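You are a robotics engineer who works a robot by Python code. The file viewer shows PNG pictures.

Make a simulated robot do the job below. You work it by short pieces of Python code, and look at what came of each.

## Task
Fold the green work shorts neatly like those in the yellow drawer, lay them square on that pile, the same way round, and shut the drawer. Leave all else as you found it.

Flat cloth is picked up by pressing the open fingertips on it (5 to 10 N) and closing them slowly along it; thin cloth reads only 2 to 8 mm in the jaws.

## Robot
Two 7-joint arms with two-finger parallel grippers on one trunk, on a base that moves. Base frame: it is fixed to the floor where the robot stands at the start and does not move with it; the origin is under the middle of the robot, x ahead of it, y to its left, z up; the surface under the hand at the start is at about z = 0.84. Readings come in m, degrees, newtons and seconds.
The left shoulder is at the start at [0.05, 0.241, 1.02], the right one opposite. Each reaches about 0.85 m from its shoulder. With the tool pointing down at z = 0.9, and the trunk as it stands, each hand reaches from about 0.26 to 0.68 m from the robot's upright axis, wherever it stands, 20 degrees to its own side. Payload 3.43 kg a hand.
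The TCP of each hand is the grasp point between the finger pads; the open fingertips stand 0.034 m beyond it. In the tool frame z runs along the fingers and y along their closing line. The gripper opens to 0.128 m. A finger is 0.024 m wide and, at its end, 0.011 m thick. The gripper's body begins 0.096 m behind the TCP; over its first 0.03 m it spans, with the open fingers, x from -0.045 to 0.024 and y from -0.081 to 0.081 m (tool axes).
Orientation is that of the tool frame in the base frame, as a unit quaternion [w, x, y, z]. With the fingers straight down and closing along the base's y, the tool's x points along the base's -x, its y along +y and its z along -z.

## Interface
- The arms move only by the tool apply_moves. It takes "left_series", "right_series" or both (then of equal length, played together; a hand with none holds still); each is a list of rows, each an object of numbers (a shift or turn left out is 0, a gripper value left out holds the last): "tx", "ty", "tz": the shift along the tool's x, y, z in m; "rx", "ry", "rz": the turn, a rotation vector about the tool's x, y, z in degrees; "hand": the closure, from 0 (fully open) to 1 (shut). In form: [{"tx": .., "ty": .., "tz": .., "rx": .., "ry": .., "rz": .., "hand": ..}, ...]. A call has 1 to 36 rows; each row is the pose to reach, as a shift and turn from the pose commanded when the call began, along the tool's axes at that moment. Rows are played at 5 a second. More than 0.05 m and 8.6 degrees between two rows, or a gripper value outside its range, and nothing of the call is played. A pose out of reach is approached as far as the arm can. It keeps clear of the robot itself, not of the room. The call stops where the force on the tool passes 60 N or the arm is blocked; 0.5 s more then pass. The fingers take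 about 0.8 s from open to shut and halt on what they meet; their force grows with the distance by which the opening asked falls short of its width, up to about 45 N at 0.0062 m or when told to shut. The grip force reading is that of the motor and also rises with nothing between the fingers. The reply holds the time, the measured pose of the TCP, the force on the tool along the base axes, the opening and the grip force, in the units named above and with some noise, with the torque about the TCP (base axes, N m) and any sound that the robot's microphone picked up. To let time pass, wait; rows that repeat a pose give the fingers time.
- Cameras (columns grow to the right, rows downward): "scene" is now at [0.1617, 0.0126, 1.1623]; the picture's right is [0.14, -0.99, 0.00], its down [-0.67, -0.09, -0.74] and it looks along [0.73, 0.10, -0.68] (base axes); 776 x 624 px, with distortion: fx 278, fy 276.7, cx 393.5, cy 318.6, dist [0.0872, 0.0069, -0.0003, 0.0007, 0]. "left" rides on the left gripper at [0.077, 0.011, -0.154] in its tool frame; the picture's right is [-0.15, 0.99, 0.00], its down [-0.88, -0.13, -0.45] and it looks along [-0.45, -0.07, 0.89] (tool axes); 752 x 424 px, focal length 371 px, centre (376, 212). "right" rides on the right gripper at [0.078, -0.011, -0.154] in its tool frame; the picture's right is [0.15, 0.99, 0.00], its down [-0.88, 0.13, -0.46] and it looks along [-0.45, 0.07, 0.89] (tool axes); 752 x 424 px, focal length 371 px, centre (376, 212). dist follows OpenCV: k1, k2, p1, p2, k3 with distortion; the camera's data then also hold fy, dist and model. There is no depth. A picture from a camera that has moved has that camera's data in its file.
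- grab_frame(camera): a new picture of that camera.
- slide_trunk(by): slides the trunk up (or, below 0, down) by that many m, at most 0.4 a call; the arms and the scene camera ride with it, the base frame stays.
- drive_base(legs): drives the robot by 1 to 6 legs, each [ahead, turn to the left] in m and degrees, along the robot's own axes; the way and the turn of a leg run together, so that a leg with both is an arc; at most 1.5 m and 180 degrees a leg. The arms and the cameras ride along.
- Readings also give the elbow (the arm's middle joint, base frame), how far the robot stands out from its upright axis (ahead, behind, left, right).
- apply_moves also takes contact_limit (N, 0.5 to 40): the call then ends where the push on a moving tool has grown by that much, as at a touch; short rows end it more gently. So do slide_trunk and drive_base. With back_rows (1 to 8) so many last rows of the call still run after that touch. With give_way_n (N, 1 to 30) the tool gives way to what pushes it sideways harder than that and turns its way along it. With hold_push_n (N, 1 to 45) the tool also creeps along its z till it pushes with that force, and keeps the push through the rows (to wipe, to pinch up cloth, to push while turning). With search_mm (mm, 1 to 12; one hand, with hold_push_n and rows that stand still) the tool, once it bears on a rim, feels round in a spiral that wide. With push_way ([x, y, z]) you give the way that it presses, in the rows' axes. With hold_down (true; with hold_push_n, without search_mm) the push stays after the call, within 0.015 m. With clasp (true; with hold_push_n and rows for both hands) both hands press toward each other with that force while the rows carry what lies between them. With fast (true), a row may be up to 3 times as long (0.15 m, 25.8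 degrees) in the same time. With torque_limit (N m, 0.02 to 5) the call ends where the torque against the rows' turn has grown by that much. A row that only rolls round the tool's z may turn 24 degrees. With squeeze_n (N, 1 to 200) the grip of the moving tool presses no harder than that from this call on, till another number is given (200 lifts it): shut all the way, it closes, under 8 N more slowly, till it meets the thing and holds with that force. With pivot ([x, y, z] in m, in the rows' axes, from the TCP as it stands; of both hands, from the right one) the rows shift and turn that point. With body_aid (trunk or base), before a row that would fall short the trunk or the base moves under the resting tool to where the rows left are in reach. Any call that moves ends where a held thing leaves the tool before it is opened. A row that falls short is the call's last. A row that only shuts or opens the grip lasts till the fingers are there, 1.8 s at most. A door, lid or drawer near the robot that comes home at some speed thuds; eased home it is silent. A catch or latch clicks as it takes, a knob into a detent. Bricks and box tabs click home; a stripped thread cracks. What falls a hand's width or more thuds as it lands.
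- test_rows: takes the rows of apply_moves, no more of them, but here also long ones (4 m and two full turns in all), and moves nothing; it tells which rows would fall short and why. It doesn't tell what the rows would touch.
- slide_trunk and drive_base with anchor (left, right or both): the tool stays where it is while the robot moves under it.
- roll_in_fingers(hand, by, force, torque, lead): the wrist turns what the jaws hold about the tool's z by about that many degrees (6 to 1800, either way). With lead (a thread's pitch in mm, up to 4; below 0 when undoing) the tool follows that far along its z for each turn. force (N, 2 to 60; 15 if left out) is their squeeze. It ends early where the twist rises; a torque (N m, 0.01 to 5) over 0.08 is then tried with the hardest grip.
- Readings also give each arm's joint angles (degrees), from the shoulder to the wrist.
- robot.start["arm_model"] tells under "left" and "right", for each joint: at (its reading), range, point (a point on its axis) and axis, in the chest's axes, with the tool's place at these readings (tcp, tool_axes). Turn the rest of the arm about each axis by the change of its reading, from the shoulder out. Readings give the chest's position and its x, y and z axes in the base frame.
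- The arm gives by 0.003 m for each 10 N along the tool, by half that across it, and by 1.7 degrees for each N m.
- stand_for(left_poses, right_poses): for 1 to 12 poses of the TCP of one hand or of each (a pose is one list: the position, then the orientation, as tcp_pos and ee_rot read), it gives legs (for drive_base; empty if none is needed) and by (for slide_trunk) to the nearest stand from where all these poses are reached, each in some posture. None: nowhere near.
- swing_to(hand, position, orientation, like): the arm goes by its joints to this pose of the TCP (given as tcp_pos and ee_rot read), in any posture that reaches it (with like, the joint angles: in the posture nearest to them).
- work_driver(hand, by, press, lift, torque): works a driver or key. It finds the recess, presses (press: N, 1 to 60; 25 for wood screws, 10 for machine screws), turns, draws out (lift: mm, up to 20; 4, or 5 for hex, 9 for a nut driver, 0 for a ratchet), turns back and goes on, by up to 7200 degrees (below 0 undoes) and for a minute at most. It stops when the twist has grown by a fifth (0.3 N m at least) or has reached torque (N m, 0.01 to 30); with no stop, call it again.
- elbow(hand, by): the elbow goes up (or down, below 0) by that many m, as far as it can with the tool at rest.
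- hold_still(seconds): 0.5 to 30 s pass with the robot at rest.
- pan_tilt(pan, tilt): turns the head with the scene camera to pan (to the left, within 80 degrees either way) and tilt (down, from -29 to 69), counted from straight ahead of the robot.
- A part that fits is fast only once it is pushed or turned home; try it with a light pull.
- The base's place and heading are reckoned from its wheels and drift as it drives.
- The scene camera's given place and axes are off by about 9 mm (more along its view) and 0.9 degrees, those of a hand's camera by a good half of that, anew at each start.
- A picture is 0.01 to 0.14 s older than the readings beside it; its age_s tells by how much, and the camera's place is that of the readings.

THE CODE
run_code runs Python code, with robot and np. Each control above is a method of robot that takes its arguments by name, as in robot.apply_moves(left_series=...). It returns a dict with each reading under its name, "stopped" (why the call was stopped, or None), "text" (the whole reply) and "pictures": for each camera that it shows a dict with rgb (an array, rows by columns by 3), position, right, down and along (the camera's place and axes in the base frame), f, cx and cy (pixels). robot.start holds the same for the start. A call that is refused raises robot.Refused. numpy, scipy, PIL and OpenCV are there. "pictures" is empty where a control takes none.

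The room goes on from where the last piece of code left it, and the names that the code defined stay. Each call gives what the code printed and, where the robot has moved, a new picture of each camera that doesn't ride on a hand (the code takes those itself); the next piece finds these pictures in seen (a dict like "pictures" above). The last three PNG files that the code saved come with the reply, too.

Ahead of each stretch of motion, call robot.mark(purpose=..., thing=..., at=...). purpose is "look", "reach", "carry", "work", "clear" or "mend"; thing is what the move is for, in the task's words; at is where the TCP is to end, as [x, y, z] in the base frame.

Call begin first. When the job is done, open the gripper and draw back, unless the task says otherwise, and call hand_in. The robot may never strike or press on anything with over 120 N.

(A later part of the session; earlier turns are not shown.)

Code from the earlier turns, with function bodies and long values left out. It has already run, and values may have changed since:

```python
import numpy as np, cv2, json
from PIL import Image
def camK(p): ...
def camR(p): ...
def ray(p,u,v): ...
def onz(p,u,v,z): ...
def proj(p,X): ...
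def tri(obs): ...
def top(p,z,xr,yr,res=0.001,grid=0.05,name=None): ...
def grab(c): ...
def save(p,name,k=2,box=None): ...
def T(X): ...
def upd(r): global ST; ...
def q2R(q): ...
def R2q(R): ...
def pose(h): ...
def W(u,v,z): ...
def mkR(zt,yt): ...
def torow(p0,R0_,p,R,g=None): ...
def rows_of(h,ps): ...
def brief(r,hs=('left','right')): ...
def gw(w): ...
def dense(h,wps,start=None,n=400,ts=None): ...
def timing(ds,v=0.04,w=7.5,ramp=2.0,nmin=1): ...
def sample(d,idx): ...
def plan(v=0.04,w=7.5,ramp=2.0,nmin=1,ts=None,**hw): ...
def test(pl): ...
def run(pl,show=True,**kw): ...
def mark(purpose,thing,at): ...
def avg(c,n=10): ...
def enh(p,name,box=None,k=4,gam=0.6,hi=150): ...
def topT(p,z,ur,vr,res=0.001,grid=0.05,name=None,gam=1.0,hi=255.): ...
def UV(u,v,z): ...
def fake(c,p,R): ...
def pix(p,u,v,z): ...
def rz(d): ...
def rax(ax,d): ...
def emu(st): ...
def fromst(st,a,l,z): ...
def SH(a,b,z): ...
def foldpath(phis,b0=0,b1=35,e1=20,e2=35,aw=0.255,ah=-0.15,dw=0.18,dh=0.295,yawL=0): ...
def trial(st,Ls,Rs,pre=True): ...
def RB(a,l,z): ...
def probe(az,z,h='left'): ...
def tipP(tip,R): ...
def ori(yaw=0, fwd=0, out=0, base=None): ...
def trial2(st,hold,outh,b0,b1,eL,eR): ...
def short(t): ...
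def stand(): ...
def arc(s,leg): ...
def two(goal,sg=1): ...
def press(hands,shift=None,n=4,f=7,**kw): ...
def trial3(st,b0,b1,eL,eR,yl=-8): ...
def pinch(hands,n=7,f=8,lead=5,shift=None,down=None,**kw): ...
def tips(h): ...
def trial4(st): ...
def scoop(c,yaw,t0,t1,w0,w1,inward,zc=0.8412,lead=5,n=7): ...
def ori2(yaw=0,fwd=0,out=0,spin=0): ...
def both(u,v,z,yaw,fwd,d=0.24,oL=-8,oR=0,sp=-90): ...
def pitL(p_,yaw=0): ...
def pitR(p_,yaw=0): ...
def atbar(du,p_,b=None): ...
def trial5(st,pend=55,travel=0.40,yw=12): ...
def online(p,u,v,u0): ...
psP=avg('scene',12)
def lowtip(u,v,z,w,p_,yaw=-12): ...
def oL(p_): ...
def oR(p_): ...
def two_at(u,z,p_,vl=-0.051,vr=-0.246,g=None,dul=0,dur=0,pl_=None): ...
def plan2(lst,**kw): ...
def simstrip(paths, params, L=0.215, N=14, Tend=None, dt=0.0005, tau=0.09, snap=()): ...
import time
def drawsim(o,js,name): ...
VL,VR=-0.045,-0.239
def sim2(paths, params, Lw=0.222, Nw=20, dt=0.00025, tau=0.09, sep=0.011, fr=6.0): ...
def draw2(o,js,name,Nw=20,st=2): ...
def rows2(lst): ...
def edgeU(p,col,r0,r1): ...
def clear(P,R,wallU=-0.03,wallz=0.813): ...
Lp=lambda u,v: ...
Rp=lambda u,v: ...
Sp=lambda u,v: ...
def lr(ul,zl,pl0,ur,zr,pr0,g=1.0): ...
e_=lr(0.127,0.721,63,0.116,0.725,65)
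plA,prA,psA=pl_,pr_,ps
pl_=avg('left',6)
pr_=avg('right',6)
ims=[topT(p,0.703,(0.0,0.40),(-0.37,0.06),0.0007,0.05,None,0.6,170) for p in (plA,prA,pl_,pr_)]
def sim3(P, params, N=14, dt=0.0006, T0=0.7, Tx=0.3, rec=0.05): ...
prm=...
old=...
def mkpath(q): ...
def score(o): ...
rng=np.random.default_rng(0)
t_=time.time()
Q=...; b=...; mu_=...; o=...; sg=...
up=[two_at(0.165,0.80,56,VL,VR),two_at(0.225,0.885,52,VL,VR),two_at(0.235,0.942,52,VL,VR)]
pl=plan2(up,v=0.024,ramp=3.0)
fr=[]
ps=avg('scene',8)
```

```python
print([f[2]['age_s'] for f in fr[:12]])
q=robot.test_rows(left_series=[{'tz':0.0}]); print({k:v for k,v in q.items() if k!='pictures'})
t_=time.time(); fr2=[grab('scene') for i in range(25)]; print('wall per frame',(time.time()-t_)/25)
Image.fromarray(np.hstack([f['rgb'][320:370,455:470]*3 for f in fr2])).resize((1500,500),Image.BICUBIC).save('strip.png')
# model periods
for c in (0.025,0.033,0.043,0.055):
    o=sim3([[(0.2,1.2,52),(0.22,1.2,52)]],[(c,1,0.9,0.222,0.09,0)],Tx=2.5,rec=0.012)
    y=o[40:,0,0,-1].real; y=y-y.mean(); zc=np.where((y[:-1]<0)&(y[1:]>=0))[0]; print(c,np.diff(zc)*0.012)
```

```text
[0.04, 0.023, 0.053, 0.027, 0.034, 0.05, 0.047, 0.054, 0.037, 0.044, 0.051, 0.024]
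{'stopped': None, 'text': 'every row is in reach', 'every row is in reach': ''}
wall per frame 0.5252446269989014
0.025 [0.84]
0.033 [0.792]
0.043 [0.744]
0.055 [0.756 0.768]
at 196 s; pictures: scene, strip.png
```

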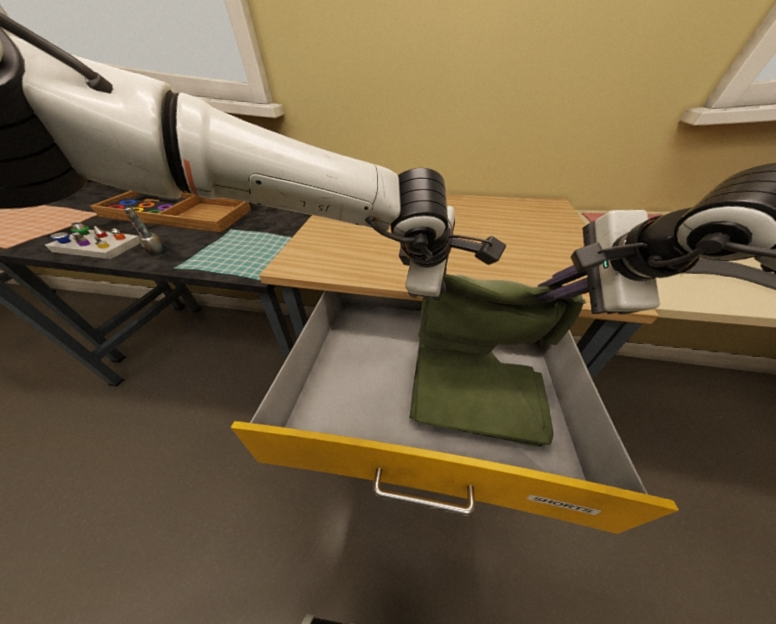

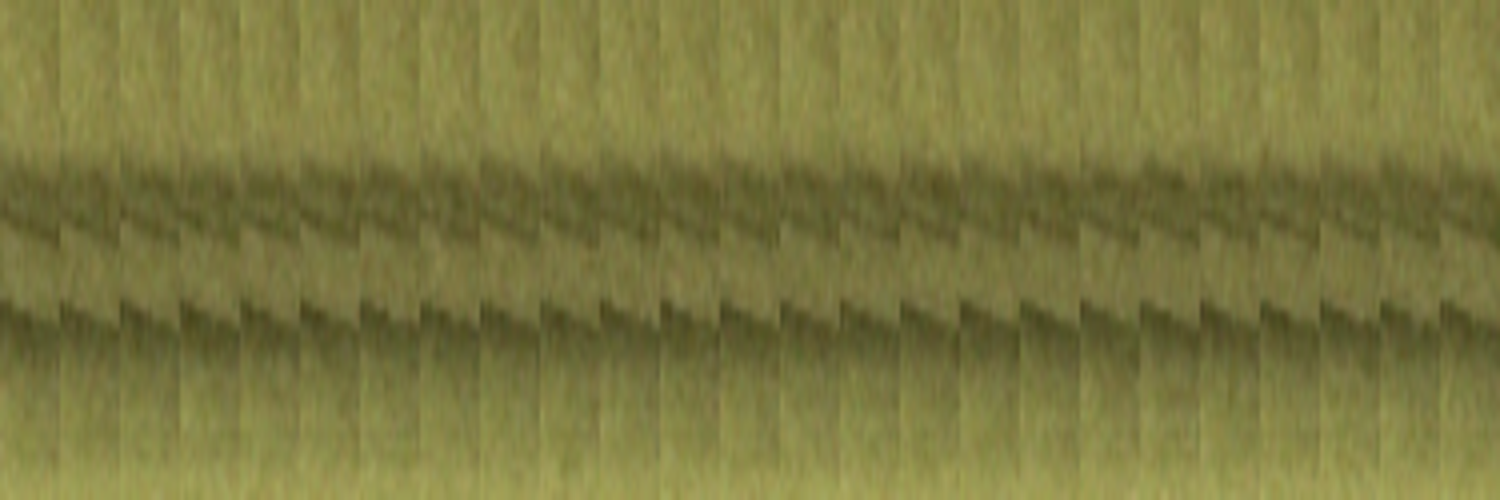

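```python
ps=avg('scene',10); enh(ps,'s.png',(400,260,600,400),7,0.6,150)
for u0 in (0.24,0.255,0.27): print(online(ps,462,351.7,u0))
prm=[(0.033,1.1,0.9,0.222,0.06,0.5),(0.033,1.1,1.5,0.222,0.14,1.5),(0.043,1.1,0.9,0.222,0.10,1),(0.043,1.1,0.9,0.212,0.14,1),(0.043,0.8,0.9,0.23,0.06,1),(0.036,1.1,0.9,0.212,0.09,1),(0.036,1.1,0.9,0.23,0.12,1),(0.052,1.1,0.9,0.222,0.10,1)]
def mkpath(q):
    return [(0.235,0.942,52)]+[(q[2*i],q[2*i+1],52) for i in range(len(q)//2)]+[(0.245,0.84,48),(0.225,0.82,46)]
def opt(mu_,sg,its=9,seed=0):
    rng=np.random.default_rng(seed); mu_=np.array(mu_,float); sg=np.array(sg,float); best=(-1,)
    for it in range(its):
        Q=mu_+sg*rng.standard_normal((1500,len(mu_))); Q[0]=mu_; Q[:,0::2]=np.minimum(Q[:,0::2],0.31)
        Ps=np.array([mkpath(q) for q in Q]); ok=np.linalg.norm(np.diff(Ps[:,:,:2],axis=1),axis=2).max(1)<0.0485
        Q,Ps=Q[ok][:50],Ps[ok][:50]
        o=sim3(Ps,prm,T0=0.5); end,belly,sc=score(o); s_=0.5*sc.min(1)+0.5*sc.mean(1); b=np.argsort(-s_)[:12]
        mu_=Q[b].mean(0); sg=0.7*sg+0.3*Q[b].std(0)
    o=sim3([mkpath(mu_)],prm); end,belly,sc=score(o); print(np.round(mu_,3).reshape(-1,2).tolist(),np.round(end[0],3),np.round(belly[0]*1000))
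    return mu_
t_=time.time()
qa=opt([0.268,0.937,0.305,0.937,0.287,0.905,0.272,0.866],[0.01]*8)
qb=opt([0.222,0.942,0.215,0.94,0.255,0.938,0.298,0.935,0.287,0.905,0.272,0.866],[0.01]*12)
print(time.time()-t_)
```

```text
[ 0.24   -0.1217  0.7368]
[ 0.255  -0.1251  0.72  ]
[ 0.27   -0.1286  0.7032]
[[0.27, 0.95], [0.308, 0.942], [0.299, 0.901], [0.279, 0.863]] [0.354 0.358 0.36  0.356 0.361 0.355 0.359 0.363] [0. 0. 0. 0. 0. 0. 0. 0.]
[[0.219, 0.952], [0.221, 0.946], [0.261, 0.94], [0.3, 0.941], [0.3, 0.9], [0.281, 0.861]] [0.357 0.359 0.361 0.35  0.364 0.352 0.361 0.362] [0. 0. 0. 0. 0. 0. 0. 0.]
33.184746742248535
at 196 s; pictures: s.png
```

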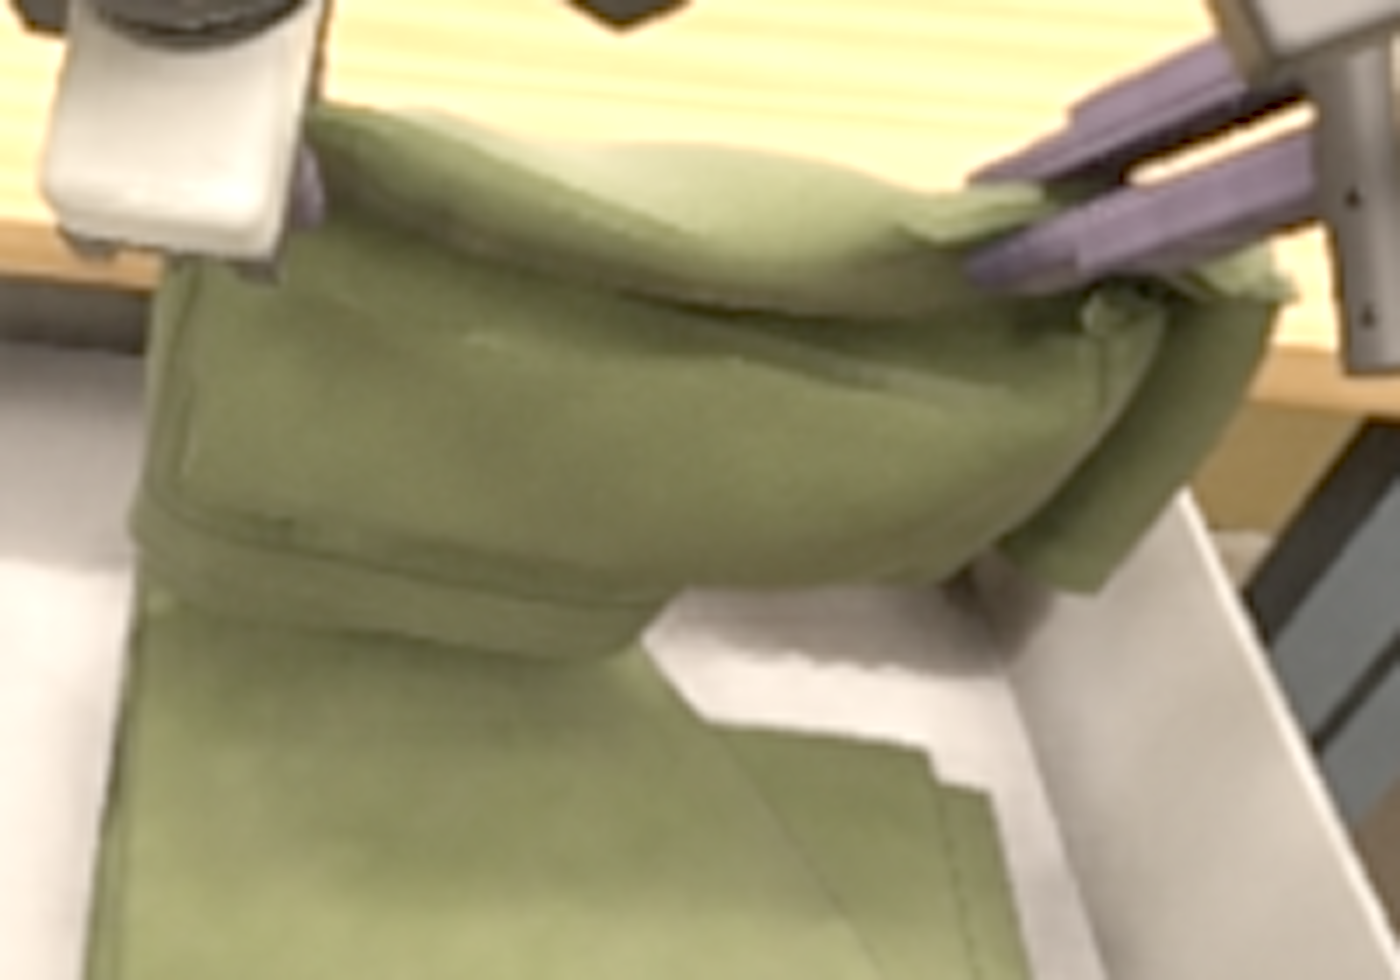

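```python
seq=[(0.27,0.95,52),(0.308,0.942,52),(0.299,0.901,52),(0.279,0.863,51),(0.253,0.838,48),(0.231,0.815,46),(0.21,0.795,45),(0.19,0.778,46),(0.172,0.764,49),(0.157,0.754,52),(0.148,0.749,54)]
o=sim3([[(0.235,0.942,52)]+seq[:7]],prm); print(np.round(score(o)[0],3),np.round(score(o)[1]*1000))
pl=rows2(seq); tx=test(pl); print(tx[:200])
mark('carry','green work shorts',pl['left'][-1][0])
if 'every row' in tx: r=run(pl); print(tips('left'),tips('right'))
time.sleep(0.5)
pl_=avg('left',6); pr_=avg('right',6); ps=avg('scene',10)
enh(pl_,'l.png',(100,0,700,340),2.4,0.6,170)
enh(pr_,'r.png',(100,0,700,340),2.4,0.6,170)
enh(ps,'s.png',(390,280,630,470),6,0.65,180)
```

```text
[[0.354 0.357 0.36  0.354 0.36  0.355 0.358 0.363]] [[0. 0. 0. 0. 0. 0. 0. 0.]]
every row is in reach
rows 11
t 198.3 stopped None base [-0.3836, -0.1045, 11.4] chest z 1.1284
  left T [ 0.1285 -0.0385  0.7758] F [3.7, -2.9, 0.4] w 0.0075 gf 39.0 q [92.8, 10.6, -124.5, 97.7, -138.5, 50.8, 17.4] el [-0.0386  0.2553  1.132 ]
  right T [ 0.1287 -0.2451  0.7764] F [0.6, 5.2, -0.5] w 0.0104 gf 44.4 q [63.6, 56.4, -88.6, 110.8, -141.5, 51.2, -30.1] el [-0.1819 -0.5137  1.045 ]
left joints allow a turn about the tool's z of: [210.0, -200.0]  |right joints allow a turn about the tool's z of: [260.0, -180.0]
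[ 0.1481 -0.0453  0.7488] [ 0.1482 -0.2397  0.7491]
at 198 s; pictures: scene, l.png, r.png, s.png
```

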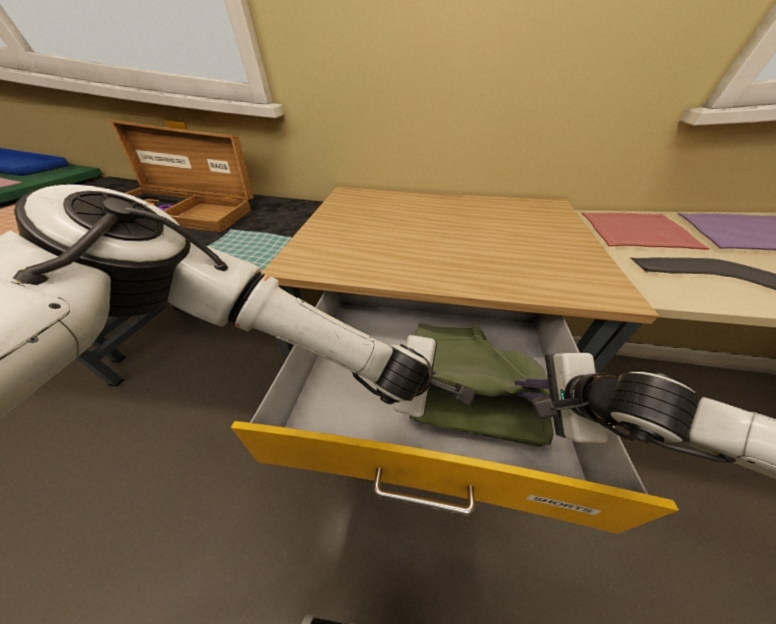

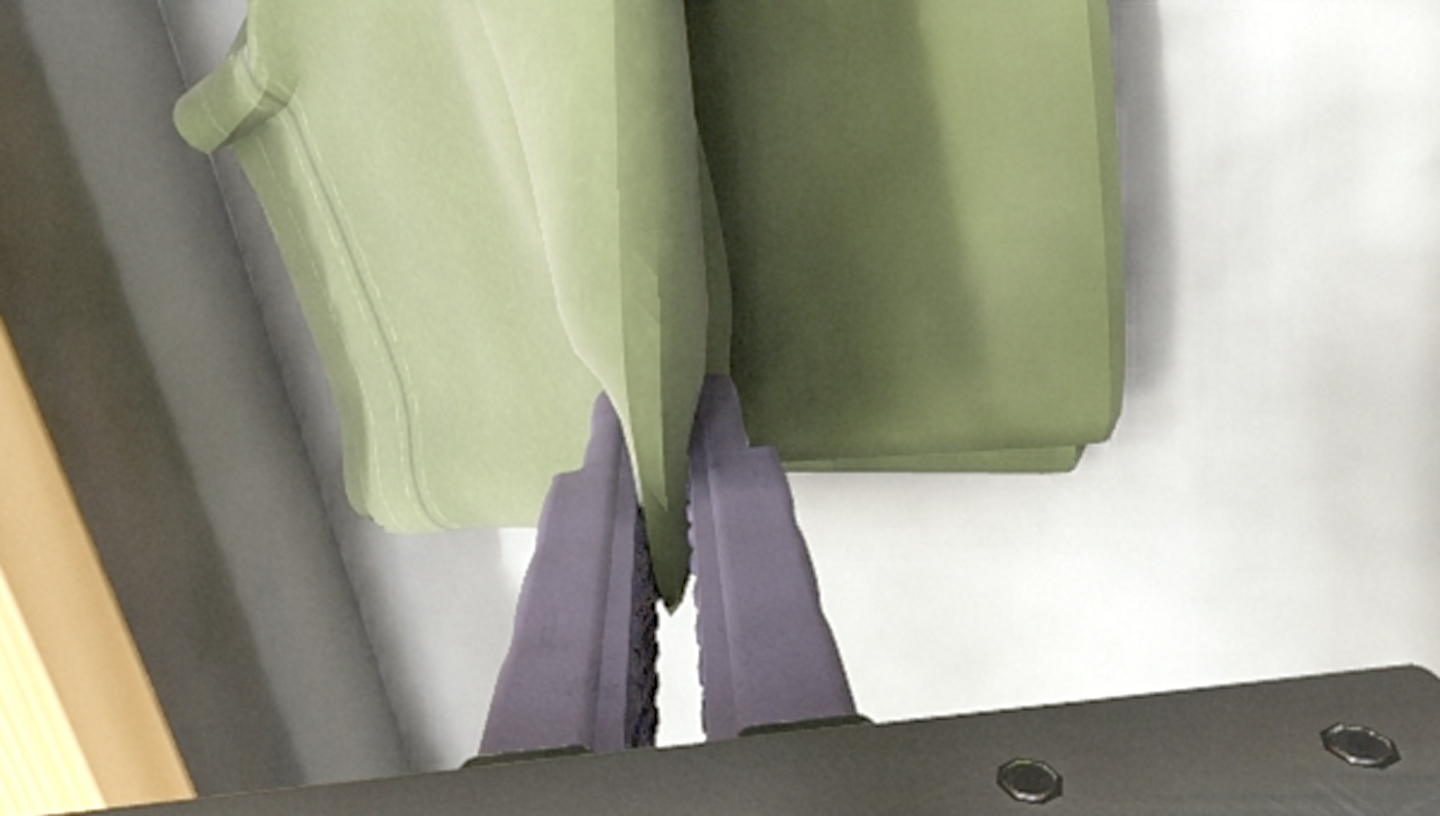

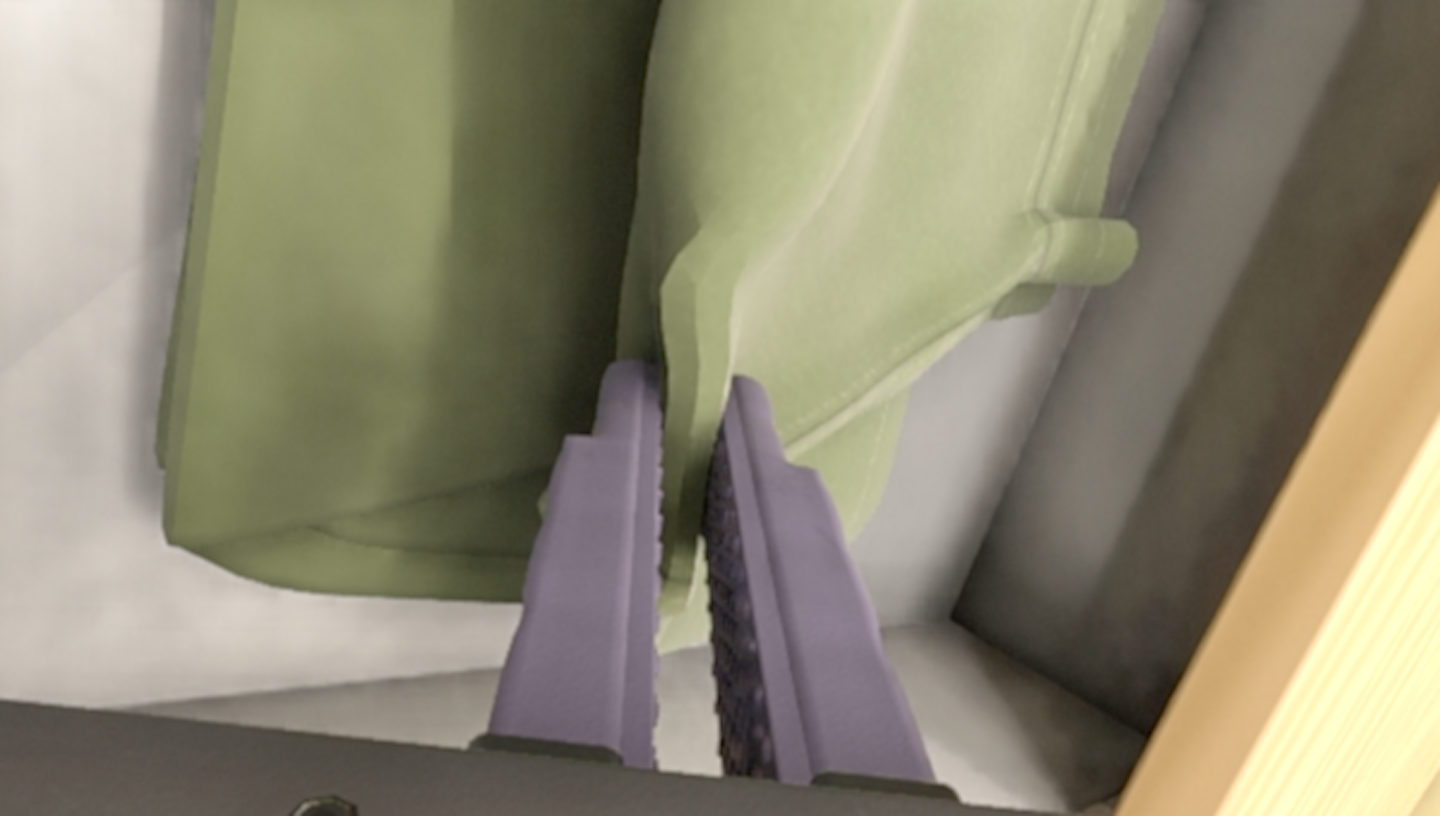

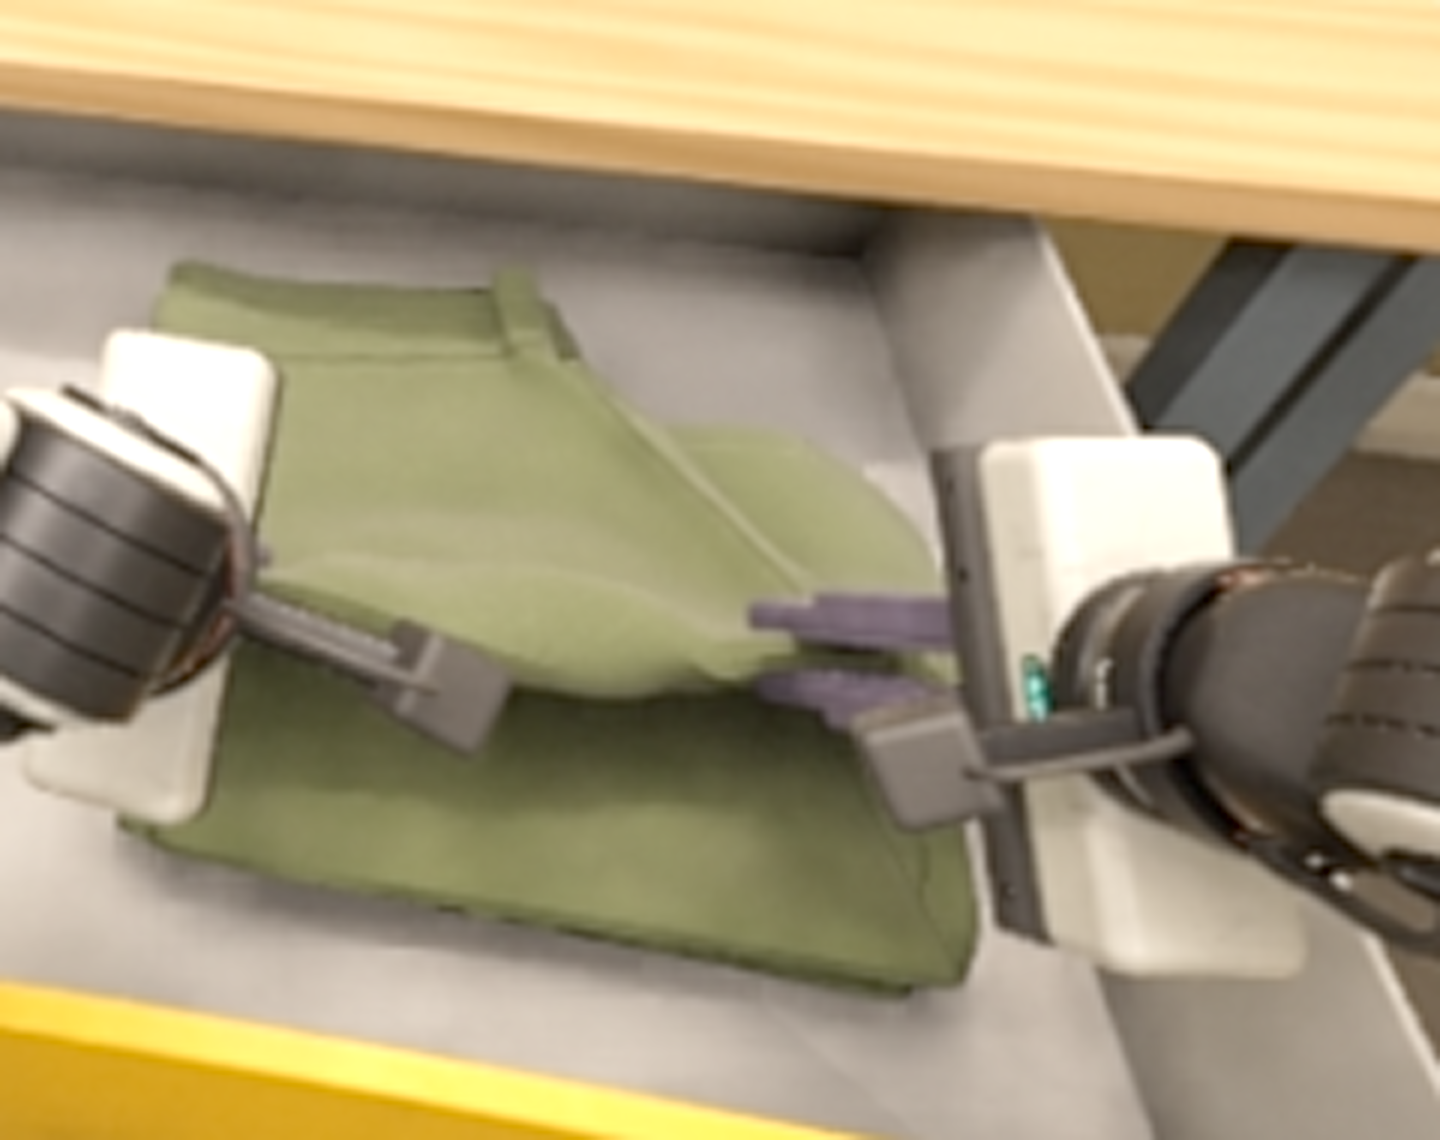

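```python
def outline(im,ur=(0.0,0.42),vr=(-0.37,0.06),res=0.0007):
    pts=[T(onz(psP,390+u/6,230+v/6,0.688)) for u,v in ((188,612),(598,658),(612,720),(680,792),(865,812),(935,1200),(970,1275),(160,1135))]
    cv2.polylines(im,[np.array([[int((vr[1]-p[1])/res),int((ur[1]-p[0])/res)] for p in pts])],True,(255,0,0),1); return im,pts
def tops(z,name='top.png',cams=None):
    ims=[outline(topT(p,z,(0.0,0.42),(-0.37,0.06),0.0007,0.05,None,0.6,170))[0] for p in (cams or (pl_,pr_,ps))]
    Image.fromarray(np.hstack(ims)).save(name)
tops(0.708); print(np.round(outline(np.zeros((9,9,3),np.uint8))[1],3))
Lp=lambda u,v:(pl_,100+u/2.4,v/2.4); Rp=lambda u,v:(pr_,100+u/2.4,v/2.4); Sp=lambda u,v:(ps,390+u/6,280+v/6)
for n,o_ in (('curl base',[Lp(245,125),Rp(1030,210),Sp(505,355)]),('curl tip',[Lp(212,150),Rp(1103,218),Sp(492,290)]),('wb left',[Lp(352,505),Sp(175,265)])):
    X,e=tri(o_); print(n,T(X),np.round(e,4))
```

```text
[[ 0.337 -0.018  0.688]
 [ 0.333 -0.208  0.688]
 [ 0.295 -0.209  0.688]
 [ 0.257 -0.232  0.688]
 [ 0.257 -0.306  0.688]
 [ 0.086 -0.288  0.688]
 [ 0.062 -0.292  0.688]
 [ 0.069 -0.023  0.688]]
curl base [ 0.2935 -0.156   0.733 ] [0.0059 0.0046 0.0014]
curl tip [ 0.3261 -0.1524  0.7363] [0.002  0.0017 0.0018]
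wb left [ 0.362  -0.0132  0.7057] [0.0045 0.0045]
at 198 s; pictures: top.png
```

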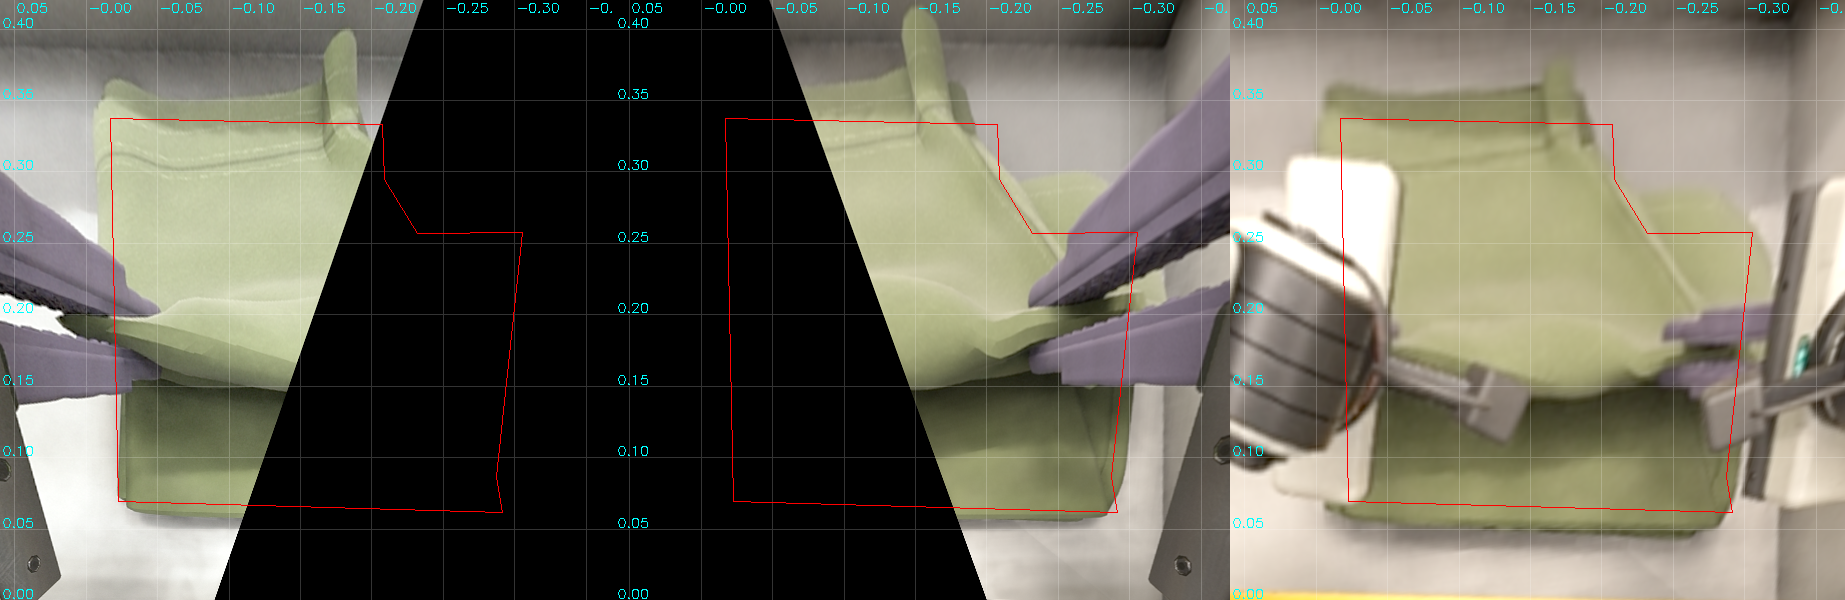

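```python
VL,VR=-0.051,-0.245
e_=two_at(0.123,0.737,59,VL,VR,g=1.0)
print(clear(*e_[0][:2],-0.035),clear(*e_[1][:2],-0.035))
pl=plan2([two_at(0.135,0.745,56,-0.049,-0.243),e_],v=0.009,ramp=1.0); print(test(pl)[:100])
mark('carry','green work shorts',e_[0][0])
r=run(pl); print(tips('left'),tips('right'))
pl_=avg('left',6); pr_=avg('right',6); ps=avg('scene',10)
tops(0.708)
enh(ps,'s.png',(390,280,630,470),6,0.65,180)
enh(pr_,'r.png',(100,0,700,340),2.4,0.6,170)
```

```text
(np.float64(0.012), np.float64(-0.056), np.float64(0.8)) (np.float64(0.012), np.float64(-0.332), np.float64(0.803))
every row is in reach
rows 4
t 199.5 stopped None base [-0.3836, -0.1045, 11.4] chest z 1.1284
  left T [ 0.1065 -0.0444  0.7659] F [3.1, -1.6, -0.6] w 0.0075 gf 38.7 q [92.7, 9.7, -123.7, 97.7, -131.1, 50.0, 13.9] el [-0.0384  0.2512  1.132 ]
  right T [ 0.1072 -0.2508  0.7657] F [1.5, 5.2, 0.5] w 0.0104 gf 43.6 q [63.9, 57.7, -89.2, 111.6, -135.3, 52.7, -33.1] el [-0.1858 -0.5179  1.048 ]
left joints allow a turn about the tool's z of: [210.0, -210.0]  |right joints allow a turn about the tool's z of: [260.0, -170.0]
[ 0.1232 -0.051   0.737 ] [ 0.1241 -0.2454  0.7367]
at 200 s; pictures: scene, top.png, s.png, r.png
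```

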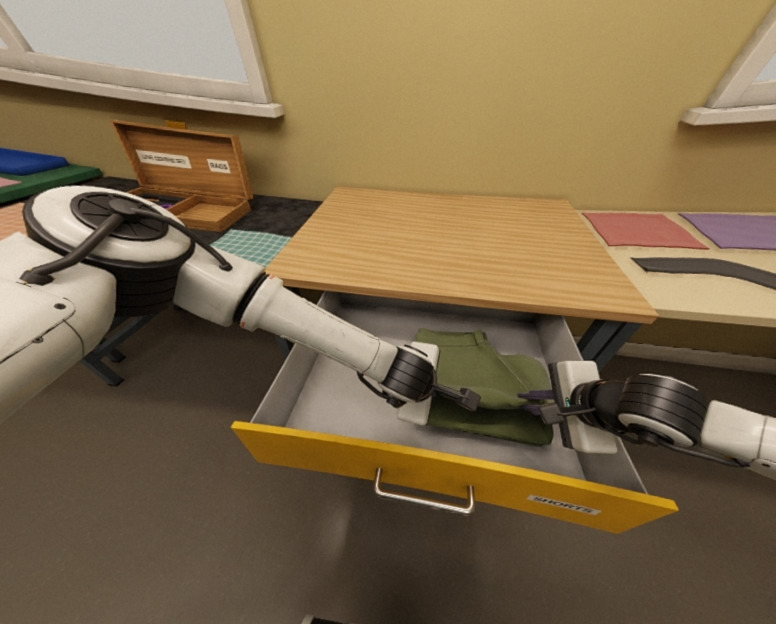

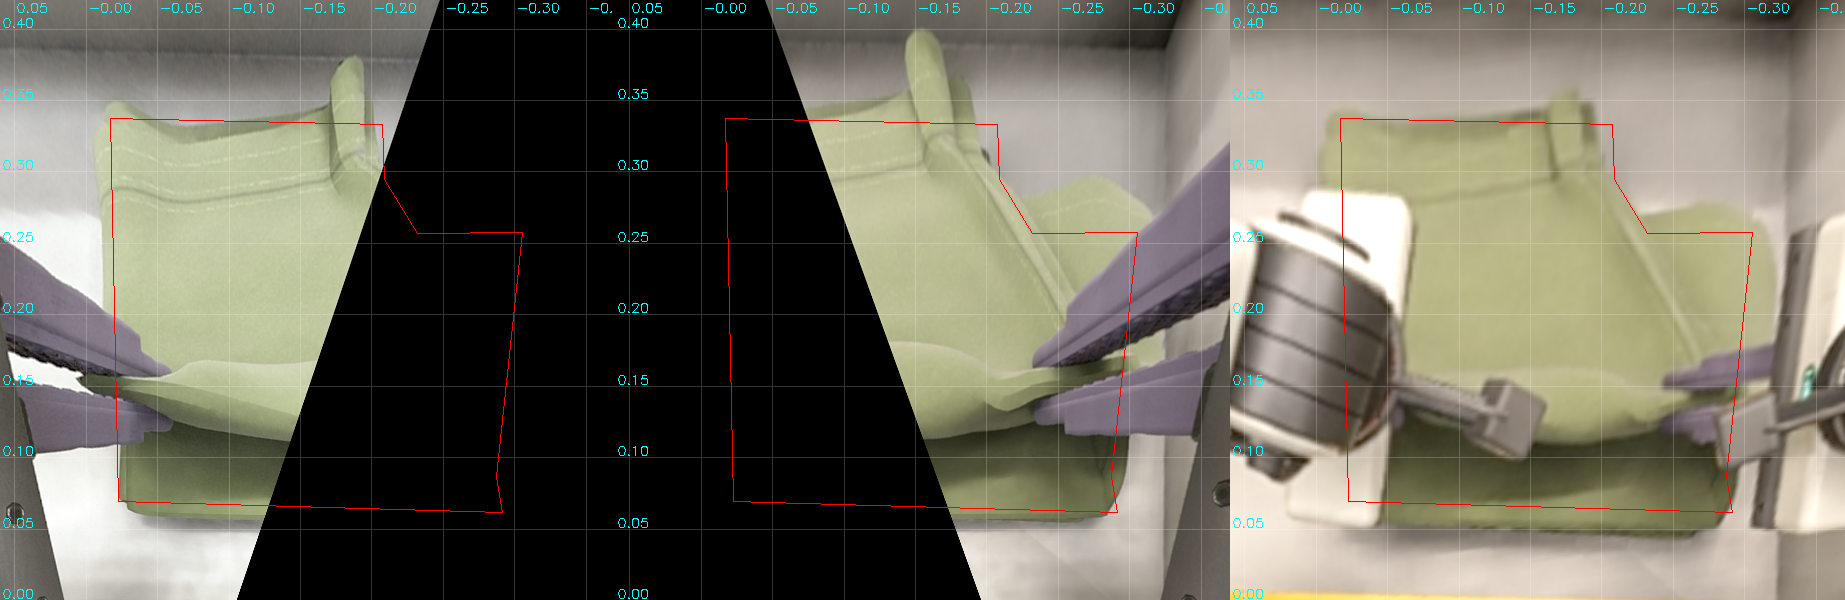

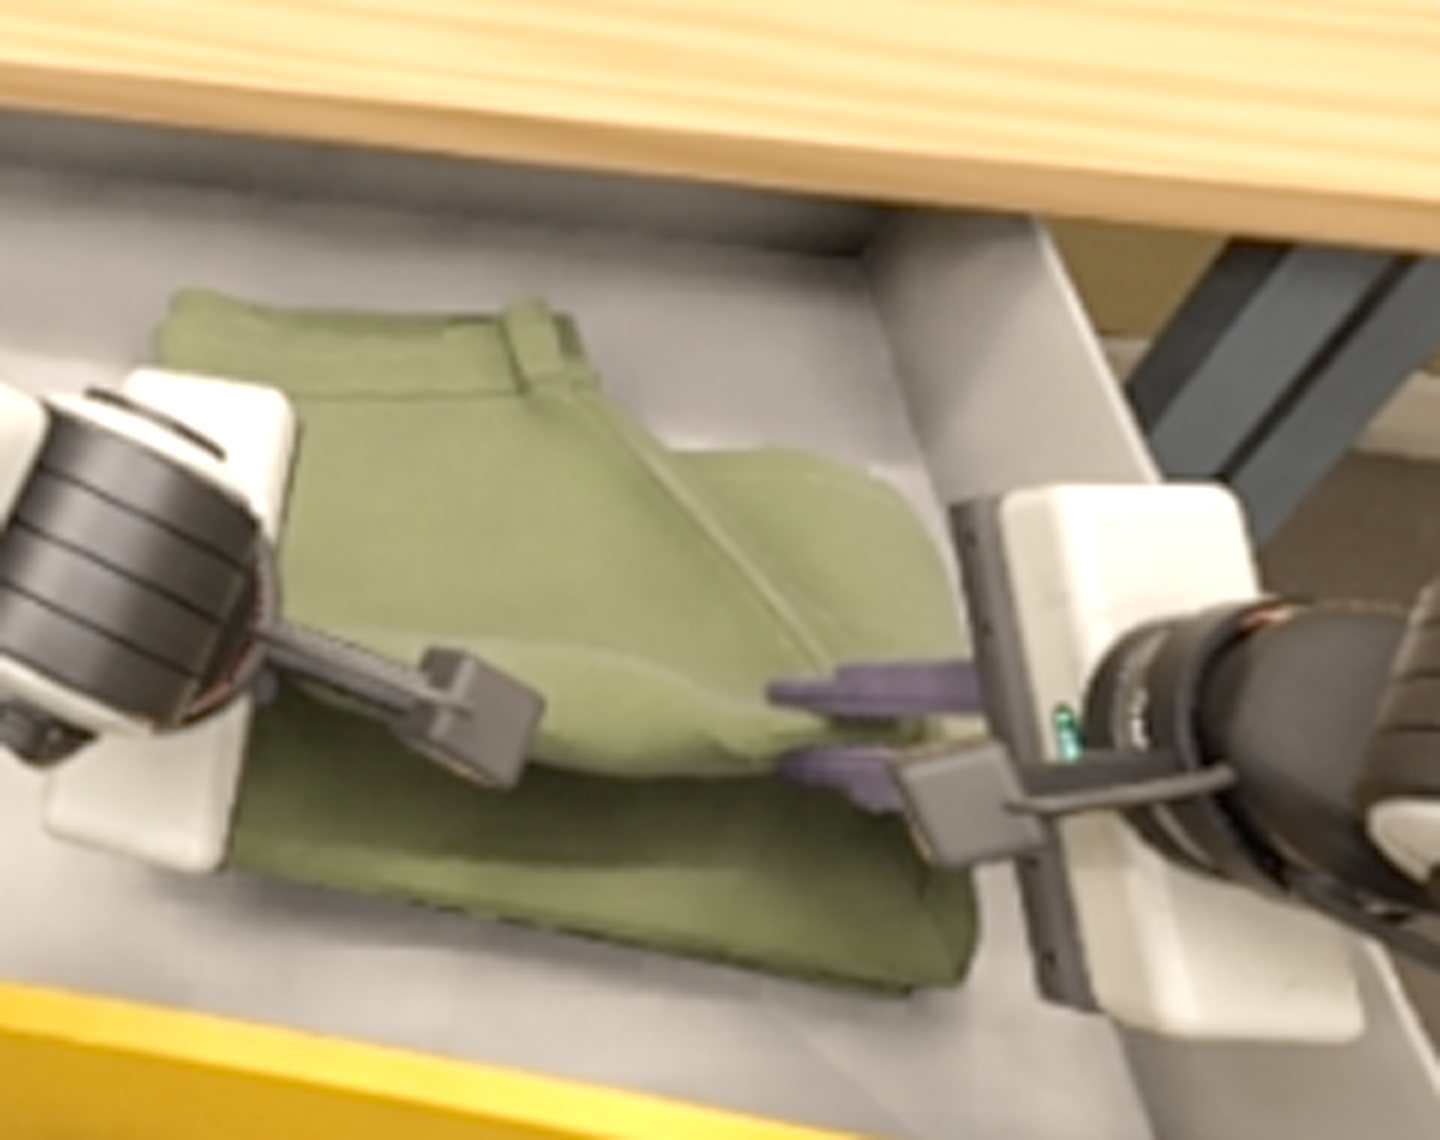

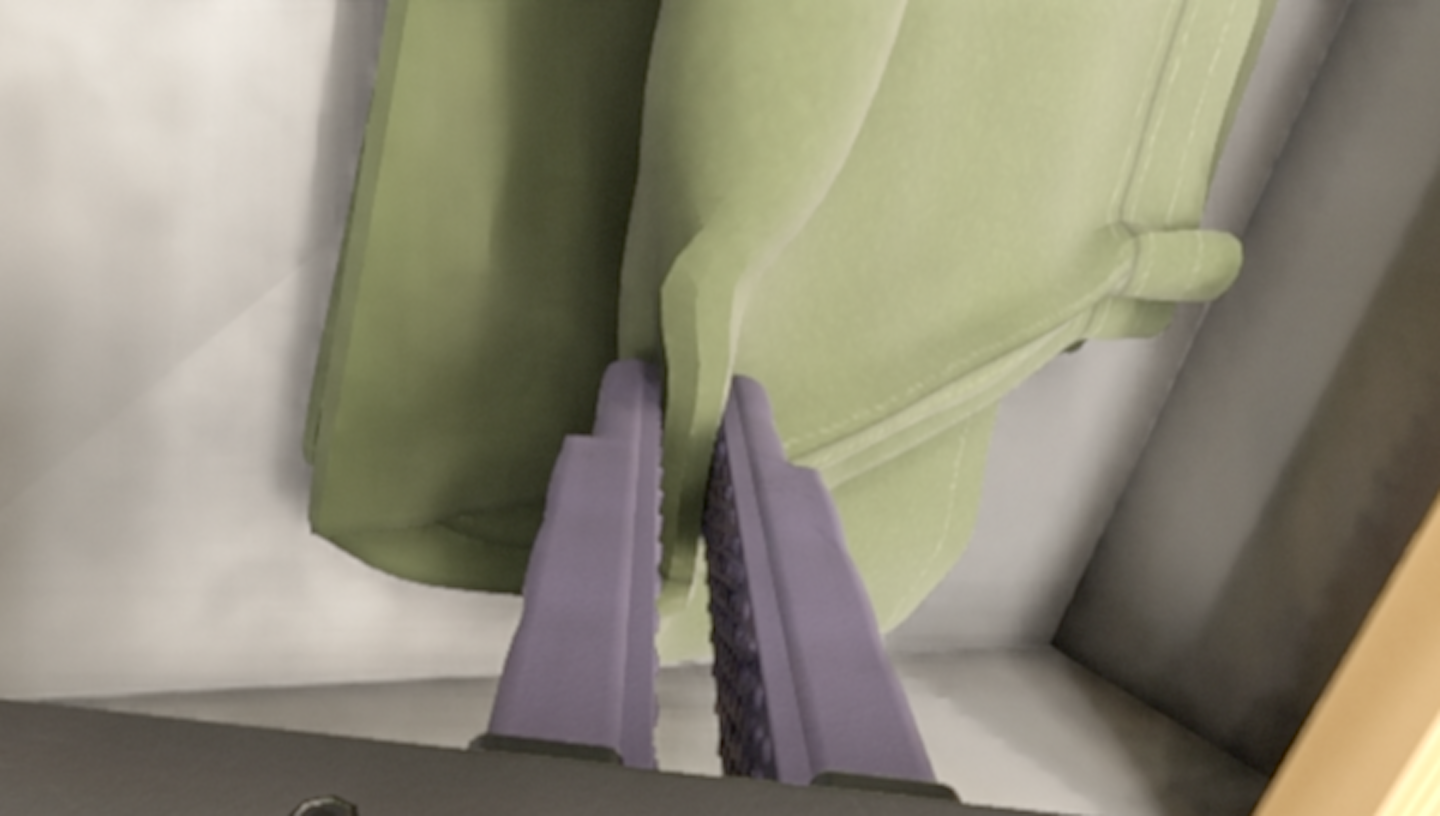

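```python
def LR(l,r_,g): return (*tipP(W(*l[:3]),oL(l[3])),g),(*tipP(W(*r_[:3]),oR(r_[3])),g)
op=[LR((0.123,VL,0.737,59),(0.123,VR,0.737,59),gw(w)) for w in (0.03,0.06,0.095)]+[LR((0.122,VL,0.739,60),(0.122,VR,0.739,60),0.0)]
a_={'left':[x[0] for x in op],'right':[x[1] for x in op]}
ups=[LR((0.113,VL,0.76,63),(0.113,VR,0.76,63),0.0),LR((0.10,VL+0.01,0.82,64),(0.10,VR-0.01,0.82,64),0.0),LR((0.085,0.02,0.885,64),(0.09,-0.30,0.885,62),0.0)]
b_=plan2(ups,v=0.03,ramp=2.5)
pl={h:a_[h]+b_[h] for h in a_}
print(min(clear(*x[:2],-0.035)[0] for h in pl for x in pl[h]))
tx=test(pl); print(tx[:200])
mark('clear','green work shorts',pl['left'][-1][0])
if 'every row' in tx: r=run(pl); print(tips('left'),tips('right'))
time.sleep(0.5)
pl_=avg('left',6); pr_=avg('right',6); ps=avg('scene',10)
tops(0.708)
enh(ps,'s.png',(390,280,630,470),6,0.65,180)
Image.fromarray(np.vstack([pl_['rgb'],pr_['rgb']])).resize((1316,1484)).save('h.png')
```

```text
0.012
every row is in reach
rows 13
t 203.0 stopped None base [-0.3836, -0.1045, 11.4] chest z 1.1278
  left T [0.0707 0.0266 0.9163] F [1.1, -0.8, 0.2] w 0.128 gf 0.0 q [114.8, 27.9, -117.4, 117.5, -104.5, 55.1, -2.2] el [-0.0865  0.344   1.238 ]
  right T [ 0.0742 -0.3041  0.9159] F [0.6, 3.0, 0.2] w 0.128 gf 0.1 q [80.8, 72.6, -80.5, 123.1, -107.3, 68.1, -46.8] el [-0.2399 -0.5567  1.113 ]
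left joints allow a turn about the tool's z of: [170.0, -180.0]  |right joints allow a turn about the tool's z of: [220.0, -120.0]
[0.0849 0.0201 0.8861] [ 0.0895 -0.2989  0.886 ]
at 203 s; pictures: scene, top.png, s.png, h.png
```

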